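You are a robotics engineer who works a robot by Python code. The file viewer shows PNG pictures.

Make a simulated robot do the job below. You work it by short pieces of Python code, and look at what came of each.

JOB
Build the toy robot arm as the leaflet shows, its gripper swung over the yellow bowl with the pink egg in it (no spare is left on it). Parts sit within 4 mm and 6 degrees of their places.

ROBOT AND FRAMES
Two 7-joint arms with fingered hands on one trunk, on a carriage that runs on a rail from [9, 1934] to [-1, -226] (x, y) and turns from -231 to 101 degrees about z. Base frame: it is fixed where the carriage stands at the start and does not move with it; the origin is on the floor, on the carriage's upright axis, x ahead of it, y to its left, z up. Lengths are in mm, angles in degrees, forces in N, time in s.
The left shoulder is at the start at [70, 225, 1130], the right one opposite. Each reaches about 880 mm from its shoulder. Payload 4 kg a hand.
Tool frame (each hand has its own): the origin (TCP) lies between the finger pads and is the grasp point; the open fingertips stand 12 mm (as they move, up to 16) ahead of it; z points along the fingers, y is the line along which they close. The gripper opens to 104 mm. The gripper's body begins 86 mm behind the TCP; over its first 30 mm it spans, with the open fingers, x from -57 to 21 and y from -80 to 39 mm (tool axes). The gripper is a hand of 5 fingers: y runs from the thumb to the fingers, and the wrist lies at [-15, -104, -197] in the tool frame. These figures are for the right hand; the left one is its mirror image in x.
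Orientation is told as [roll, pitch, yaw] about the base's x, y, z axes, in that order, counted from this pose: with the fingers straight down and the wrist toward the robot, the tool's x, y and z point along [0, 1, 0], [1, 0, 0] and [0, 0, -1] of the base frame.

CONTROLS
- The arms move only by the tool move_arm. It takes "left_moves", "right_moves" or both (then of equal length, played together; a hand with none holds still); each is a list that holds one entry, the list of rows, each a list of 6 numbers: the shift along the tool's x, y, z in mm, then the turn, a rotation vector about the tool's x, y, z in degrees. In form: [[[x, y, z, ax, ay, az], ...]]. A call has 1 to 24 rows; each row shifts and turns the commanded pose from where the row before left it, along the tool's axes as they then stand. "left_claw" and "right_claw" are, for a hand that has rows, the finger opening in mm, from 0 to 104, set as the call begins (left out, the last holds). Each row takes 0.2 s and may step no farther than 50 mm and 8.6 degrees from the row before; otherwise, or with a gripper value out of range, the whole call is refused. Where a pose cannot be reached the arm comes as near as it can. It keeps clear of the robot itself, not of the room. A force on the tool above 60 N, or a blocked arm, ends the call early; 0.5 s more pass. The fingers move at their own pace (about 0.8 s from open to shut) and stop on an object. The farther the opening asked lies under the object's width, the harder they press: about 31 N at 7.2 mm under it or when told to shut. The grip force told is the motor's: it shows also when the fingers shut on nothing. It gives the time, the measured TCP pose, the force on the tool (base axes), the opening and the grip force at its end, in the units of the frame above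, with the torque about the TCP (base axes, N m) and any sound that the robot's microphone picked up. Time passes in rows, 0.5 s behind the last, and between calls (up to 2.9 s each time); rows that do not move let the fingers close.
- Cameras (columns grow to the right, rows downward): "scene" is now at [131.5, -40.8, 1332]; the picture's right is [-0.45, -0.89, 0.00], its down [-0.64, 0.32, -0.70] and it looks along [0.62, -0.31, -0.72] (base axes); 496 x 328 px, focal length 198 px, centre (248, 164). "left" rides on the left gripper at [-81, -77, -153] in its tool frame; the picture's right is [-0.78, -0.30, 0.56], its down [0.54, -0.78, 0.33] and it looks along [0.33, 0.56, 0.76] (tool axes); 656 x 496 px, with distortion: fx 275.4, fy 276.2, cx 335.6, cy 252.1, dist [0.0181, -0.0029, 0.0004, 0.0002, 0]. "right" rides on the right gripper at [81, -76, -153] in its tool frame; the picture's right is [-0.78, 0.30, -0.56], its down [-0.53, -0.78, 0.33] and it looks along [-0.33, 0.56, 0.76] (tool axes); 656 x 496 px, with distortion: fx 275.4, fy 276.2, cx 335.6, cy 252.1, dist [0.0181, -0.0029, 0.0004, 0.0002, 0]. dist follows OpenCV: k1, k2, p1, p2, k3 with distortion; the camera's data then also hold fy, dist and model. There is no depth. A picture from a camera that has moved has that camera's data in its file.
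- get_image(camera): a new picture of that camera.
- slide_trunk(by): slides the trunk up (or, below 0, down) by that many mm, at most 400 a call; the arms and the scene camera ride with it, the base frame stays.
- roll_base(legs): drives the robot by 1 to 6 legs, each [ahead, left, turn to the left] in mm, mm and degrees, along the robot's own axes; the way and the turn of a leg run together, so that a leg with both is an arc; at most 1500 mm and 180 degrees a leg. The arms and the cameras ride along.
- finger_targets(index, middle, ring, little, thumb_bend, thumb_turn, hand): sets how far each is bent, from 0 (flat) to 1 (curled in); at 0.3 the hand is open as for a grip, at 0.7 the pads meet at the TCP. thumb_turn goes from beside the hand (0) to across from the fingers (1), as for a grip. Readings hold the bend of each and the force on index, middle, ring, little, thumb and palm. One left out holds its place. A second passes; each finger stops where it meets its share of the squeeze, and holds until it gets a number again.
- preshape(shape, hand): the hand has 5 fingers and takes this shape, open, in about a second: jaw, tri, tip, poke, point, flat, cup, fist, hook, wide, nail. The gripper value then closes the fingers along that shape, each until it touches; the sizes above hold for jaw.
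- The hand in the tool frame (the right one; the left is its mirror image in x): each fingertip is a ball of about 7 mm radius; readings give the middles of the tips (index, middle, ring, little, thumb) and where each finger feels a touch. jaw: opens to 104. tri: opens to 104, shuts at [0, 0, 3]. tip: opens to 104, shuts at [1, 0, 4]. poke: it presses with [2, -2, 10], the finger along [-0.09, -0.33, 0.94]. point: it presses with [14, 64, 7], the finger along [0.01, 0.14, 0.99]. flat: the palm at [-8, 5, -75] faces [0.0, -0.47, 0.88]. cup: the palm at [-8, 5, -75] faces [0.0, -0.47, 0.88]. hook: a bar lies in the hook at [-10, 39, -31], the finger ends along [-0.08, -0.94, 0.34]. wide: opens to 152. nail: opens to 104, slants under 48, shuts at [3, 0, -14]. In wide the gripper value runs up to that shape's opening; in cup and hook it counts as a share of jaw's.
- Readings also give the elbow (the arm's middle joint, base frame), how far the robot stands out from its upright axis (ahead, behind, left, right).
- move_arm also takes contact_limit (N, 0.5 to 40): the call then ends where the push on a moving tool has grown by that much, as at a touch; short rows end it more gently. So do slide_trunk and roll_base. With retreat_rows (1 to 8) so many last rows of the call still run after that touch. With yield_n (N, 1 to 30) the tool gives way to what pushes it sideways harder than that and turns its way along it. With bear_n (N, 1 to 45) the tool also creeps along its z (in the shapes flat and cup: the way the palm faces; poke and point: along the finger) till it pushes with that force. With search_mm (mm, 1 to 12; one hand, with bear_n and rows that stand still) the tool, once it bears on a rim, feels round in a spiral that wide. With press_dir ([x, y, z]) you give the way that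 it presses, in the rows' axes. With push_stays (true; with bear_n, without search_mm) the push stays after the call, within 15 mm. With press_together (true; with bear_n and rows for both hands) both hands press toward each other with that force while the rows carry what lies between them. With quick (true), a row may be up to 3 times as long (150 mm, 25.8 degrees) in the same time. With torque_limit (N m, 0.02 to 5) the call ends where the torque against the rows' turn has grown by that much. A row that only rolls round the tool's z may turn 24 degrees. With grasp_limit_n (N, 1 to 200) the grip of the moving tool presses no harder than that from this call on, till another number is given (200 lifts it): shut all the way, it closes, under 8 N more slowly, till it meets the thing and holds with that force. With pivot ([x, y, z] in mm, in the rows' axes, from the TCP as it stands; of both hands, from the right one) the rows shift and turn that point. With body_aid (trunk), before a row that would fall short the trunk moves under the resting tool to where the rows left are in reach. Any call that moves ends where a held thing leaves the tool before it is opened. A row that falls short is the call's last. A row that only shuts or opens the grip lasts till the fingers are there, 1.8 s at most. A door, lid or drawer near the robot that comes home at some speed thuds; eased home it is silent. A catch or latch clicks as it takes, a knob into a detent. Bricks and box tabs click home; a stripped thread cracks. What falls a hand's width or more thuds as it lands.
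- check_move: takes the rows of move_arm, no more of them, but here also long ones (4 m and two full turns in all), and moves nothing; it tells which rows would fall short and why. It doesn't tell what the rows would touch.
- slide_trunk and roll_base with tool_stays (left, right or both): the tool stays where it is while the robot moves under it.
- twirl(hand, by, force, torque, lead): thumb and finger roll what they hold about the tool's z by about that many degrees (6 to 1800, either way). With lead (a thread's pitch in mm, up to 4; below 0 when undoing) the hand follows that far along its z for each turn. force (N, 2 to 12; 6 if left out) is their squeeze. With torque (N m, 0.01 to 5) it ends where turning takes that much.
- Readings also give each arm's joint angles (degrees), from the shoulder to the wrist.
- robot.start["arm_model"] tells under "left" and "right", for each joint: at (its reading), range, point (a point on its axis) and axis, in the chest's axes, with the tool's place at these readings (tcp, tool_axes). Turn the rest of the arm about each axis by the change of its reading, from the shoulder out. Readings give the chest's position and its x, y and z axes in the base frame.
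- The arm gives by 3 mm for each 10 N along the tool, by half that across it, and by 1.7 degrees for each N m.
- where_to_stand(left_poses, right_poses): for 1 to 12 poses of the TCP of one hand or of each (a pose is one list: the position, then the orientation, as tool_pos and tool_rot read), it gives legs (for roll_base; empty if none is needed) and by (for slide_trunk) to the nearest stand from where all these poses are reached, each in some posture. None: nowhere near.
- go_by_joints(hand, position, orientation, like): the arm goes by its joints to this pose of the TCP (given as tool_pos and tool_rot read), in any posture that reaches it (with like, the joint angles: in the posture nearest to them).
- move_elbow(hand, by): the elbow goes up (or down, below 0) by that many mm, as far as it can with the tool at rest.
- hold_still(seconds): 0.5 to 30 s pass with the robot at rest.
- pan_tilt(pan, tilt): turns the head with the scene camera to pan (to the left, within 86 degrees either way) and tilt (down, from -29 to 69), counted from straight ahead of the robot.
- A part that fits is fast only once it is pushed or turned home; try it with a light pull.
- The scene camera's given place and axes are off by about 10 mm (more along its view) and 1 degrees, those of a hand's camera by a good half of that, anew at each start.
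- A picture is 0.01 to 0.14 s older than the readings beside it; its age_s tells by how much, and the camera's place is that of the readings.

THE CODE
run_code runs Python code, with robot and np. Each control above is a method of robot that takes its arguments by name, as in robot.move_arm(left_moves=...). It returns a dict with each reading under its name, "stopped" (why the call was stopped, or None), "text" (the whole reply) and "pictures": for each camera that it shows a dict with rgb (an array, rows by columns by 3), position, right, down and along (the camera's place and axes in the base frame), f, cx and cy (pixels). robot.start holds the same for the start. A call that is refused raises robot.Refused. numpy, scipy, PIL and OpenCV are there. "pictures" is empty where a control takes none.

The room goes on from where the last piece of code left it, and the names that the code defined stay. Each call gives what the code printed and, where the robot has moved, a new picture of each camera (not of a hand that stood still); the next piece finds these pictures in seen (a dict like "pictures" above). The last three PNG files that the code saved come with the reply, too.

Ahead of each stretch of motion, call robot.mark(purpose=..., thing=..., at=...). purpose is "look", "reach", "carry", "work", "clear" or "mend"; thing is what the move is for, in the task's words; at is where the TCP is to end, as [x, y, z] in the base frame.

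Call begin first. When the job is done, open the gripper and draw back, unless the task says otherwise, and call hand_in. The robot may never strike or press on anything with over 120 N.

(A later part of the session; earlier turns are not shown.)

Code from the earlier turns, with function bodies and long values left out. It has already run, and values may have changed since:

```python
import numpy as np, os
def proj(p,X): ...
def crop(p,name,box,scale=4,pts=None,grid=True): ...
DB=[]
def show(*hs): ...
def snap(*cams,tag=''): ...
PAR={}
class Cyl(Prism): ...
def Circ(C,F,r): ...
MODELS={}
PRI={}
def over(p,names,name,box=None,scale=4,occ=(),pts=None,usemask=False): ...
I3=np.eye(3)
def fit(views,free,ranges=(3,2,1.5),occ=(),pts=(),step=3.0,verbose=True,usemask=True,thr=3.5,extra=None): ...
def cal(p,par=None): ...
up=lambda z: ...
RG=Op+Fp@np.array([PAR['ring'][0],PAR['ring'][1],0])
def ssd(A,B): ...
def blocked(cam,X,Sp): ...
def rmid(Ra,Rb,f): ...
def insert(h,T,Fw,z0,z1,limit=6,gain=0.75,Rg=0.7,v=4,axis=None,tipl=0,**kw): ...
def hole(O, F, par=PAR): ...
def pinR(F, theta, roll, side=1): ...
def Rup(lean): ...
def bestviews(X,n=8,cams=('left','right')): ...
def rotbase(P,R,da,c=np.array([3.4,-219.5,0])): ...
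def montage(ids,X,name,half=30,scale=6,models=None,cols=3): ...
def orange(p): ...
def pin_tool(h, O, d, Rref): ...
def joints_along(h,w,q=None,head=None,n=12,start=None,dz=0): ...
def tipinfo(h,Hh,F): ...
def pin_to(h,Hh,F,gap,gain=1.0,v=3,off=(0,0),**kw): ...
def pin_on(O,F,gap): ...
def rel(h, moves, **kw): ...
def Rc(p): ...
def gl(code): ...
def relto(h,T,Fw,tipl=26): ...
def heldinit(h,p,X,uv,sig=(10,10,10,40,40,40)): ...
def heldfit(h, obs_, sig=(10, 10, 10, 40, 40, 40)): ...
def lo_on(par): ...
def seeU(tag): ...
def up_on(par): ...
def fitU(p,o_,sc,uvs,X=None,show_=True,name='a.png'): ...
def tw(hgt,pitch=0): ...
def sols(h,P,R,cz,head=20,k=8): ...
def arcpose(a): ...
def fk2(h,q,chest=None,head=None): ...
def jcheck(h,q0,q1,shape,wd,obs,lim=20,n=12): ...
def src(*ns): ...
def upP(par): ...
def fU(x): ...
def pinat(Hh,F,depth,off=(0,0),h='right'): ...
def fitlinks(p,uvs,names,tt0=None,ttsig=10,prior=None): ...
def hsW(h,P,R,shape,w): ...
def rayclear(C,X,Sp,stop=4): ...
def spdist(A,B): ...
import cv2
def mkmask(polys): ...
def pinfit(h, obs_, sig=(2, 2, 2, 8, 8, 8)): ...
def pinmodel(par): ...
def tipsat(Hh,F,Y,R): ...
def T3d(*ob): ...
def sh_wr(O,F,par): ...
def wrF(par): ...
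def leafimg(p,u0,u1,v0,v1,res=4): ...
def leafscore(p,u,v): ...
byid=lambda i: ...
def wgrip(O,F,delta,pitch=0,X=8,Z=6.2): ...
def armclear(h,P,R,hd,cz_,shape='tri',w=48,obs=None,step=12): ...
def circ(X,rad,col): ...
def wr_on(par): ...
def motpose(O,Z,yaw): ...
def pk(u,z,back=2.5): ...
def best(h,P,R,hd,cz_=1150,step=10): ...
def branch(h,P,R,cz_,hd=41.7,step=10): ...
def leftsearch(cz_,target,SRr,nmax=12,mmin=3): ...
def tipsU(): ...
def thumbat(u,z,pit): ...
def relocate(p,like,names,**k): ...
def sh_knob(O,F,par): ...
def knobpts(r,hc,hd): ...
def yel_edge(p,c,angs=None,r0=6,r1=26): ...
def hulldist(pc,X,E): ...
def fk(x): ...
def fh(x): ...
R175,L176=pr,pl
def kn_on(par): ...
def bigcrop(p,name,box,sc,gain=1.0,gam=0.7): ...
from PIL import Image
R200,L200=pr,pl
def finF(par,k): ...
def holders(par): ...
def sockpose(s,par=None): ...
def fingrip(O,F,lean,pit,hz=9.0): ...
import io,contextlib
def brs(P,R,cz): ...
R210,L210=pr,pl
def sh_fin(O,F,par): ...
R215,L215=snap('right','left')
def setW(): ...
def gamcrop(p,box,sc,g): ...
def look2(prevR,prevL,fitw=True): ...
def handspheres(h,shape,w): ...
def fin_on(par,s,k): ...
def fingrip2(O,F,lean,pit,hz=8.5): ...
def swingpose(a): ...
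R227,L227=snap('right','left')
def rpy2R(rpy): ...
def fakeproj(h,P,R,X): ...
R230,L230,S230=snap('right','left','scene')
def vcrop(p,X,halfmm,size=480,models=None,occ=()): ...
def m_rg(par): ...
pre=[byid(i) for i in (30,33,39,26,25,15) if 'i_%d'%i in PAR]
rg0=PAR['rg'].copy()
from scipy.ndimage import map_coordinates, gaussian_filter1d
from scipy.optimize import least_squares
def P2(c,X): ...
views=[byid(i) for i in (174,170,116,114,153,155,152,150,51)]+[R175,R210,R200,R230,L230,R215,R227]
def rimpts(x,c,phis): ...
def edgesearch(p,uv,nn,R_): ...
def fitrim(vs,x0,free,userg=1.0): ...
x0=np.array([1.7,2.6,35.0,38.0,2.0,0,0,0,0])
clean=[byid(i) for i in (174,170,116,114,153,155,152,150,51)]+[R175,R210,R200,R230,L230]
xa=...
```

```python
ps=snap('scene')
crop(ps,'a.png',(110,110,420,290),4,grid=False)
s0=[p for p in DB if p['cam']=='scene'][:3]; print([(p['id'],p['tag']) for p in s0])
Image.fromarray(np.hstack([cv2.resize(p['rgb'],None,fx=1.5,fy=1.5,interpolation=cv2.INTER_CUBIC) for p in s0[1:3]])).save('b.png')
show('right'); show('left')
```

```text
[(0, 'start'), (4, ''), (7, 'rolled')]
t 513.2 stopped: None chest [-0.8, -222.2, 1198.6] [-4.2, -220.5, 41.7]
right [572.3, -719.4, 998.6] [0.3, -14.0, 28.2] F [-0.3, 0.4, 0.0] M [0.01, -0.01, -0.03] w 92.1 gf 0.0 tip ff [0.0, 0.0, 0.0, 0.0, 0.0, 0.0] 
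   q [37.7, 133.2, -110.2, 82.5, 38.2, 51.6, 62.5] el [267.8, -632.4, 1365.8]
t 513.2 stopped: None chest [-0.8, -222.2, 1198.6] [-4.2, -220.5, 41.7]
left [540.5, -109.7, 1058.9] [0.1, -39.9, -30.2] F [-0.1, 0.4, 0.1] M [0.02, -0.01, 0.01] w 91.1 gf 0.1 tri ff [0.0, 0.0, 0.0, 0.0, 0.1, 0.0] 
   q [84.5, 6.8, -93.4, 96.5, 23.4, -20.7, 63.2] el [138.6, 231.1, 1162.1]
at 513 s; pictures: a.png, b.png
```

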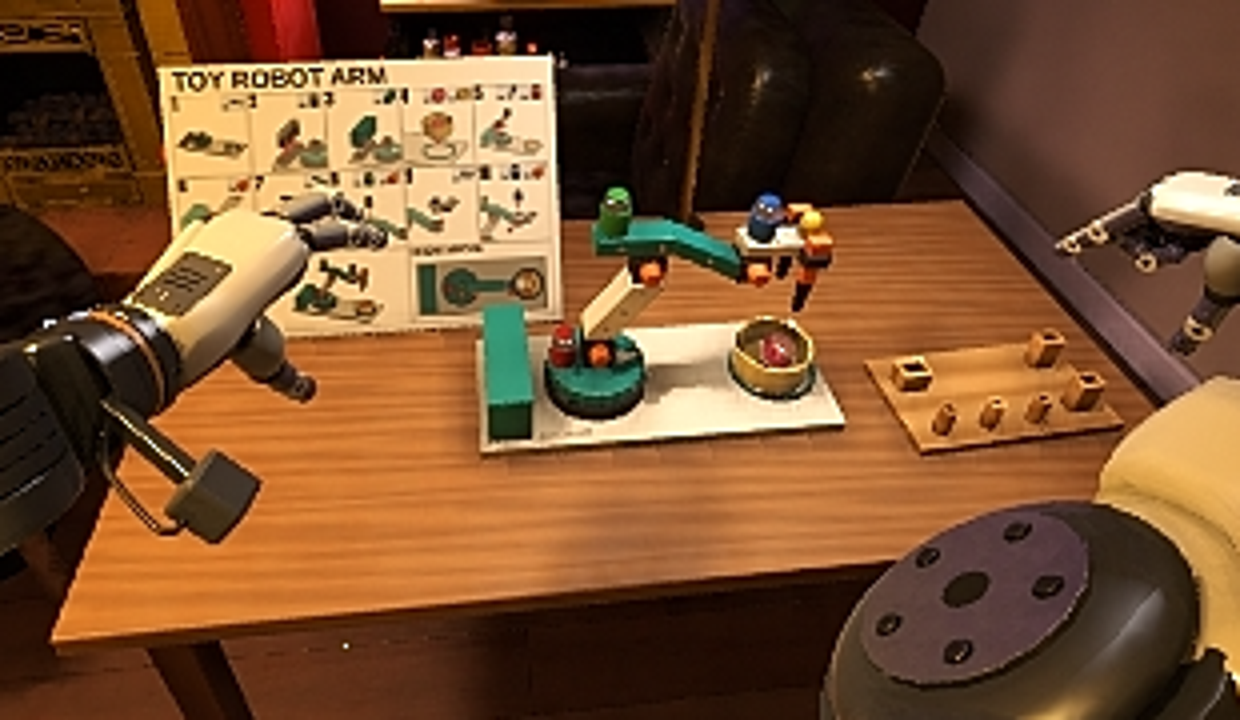

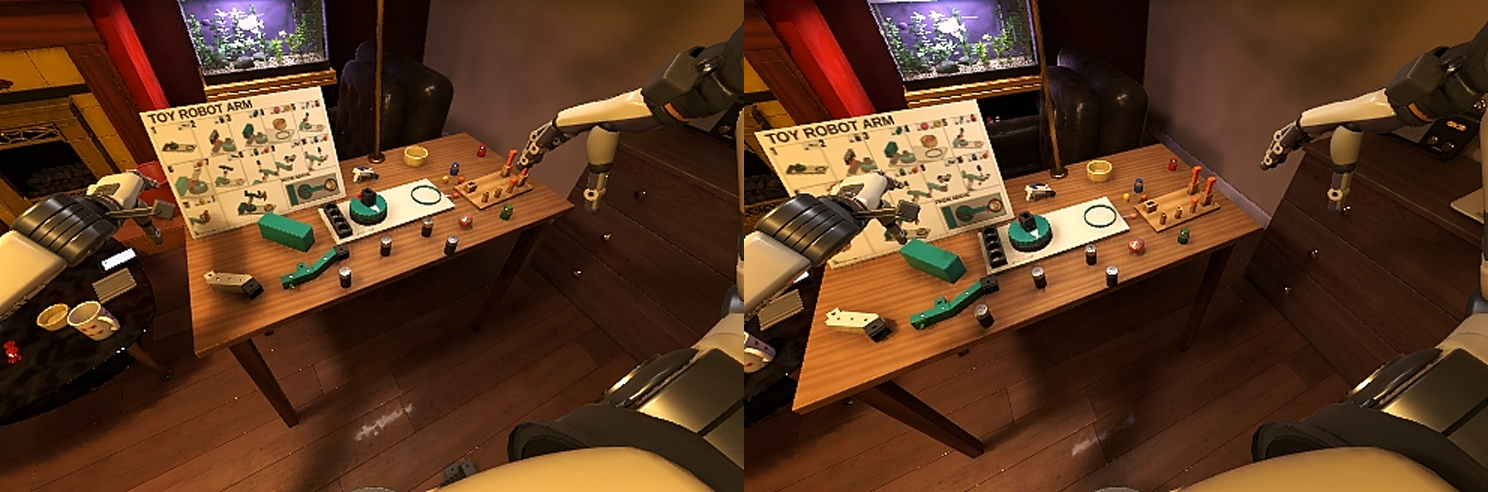

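Request:
hand_in()

```text
Handed in.
```

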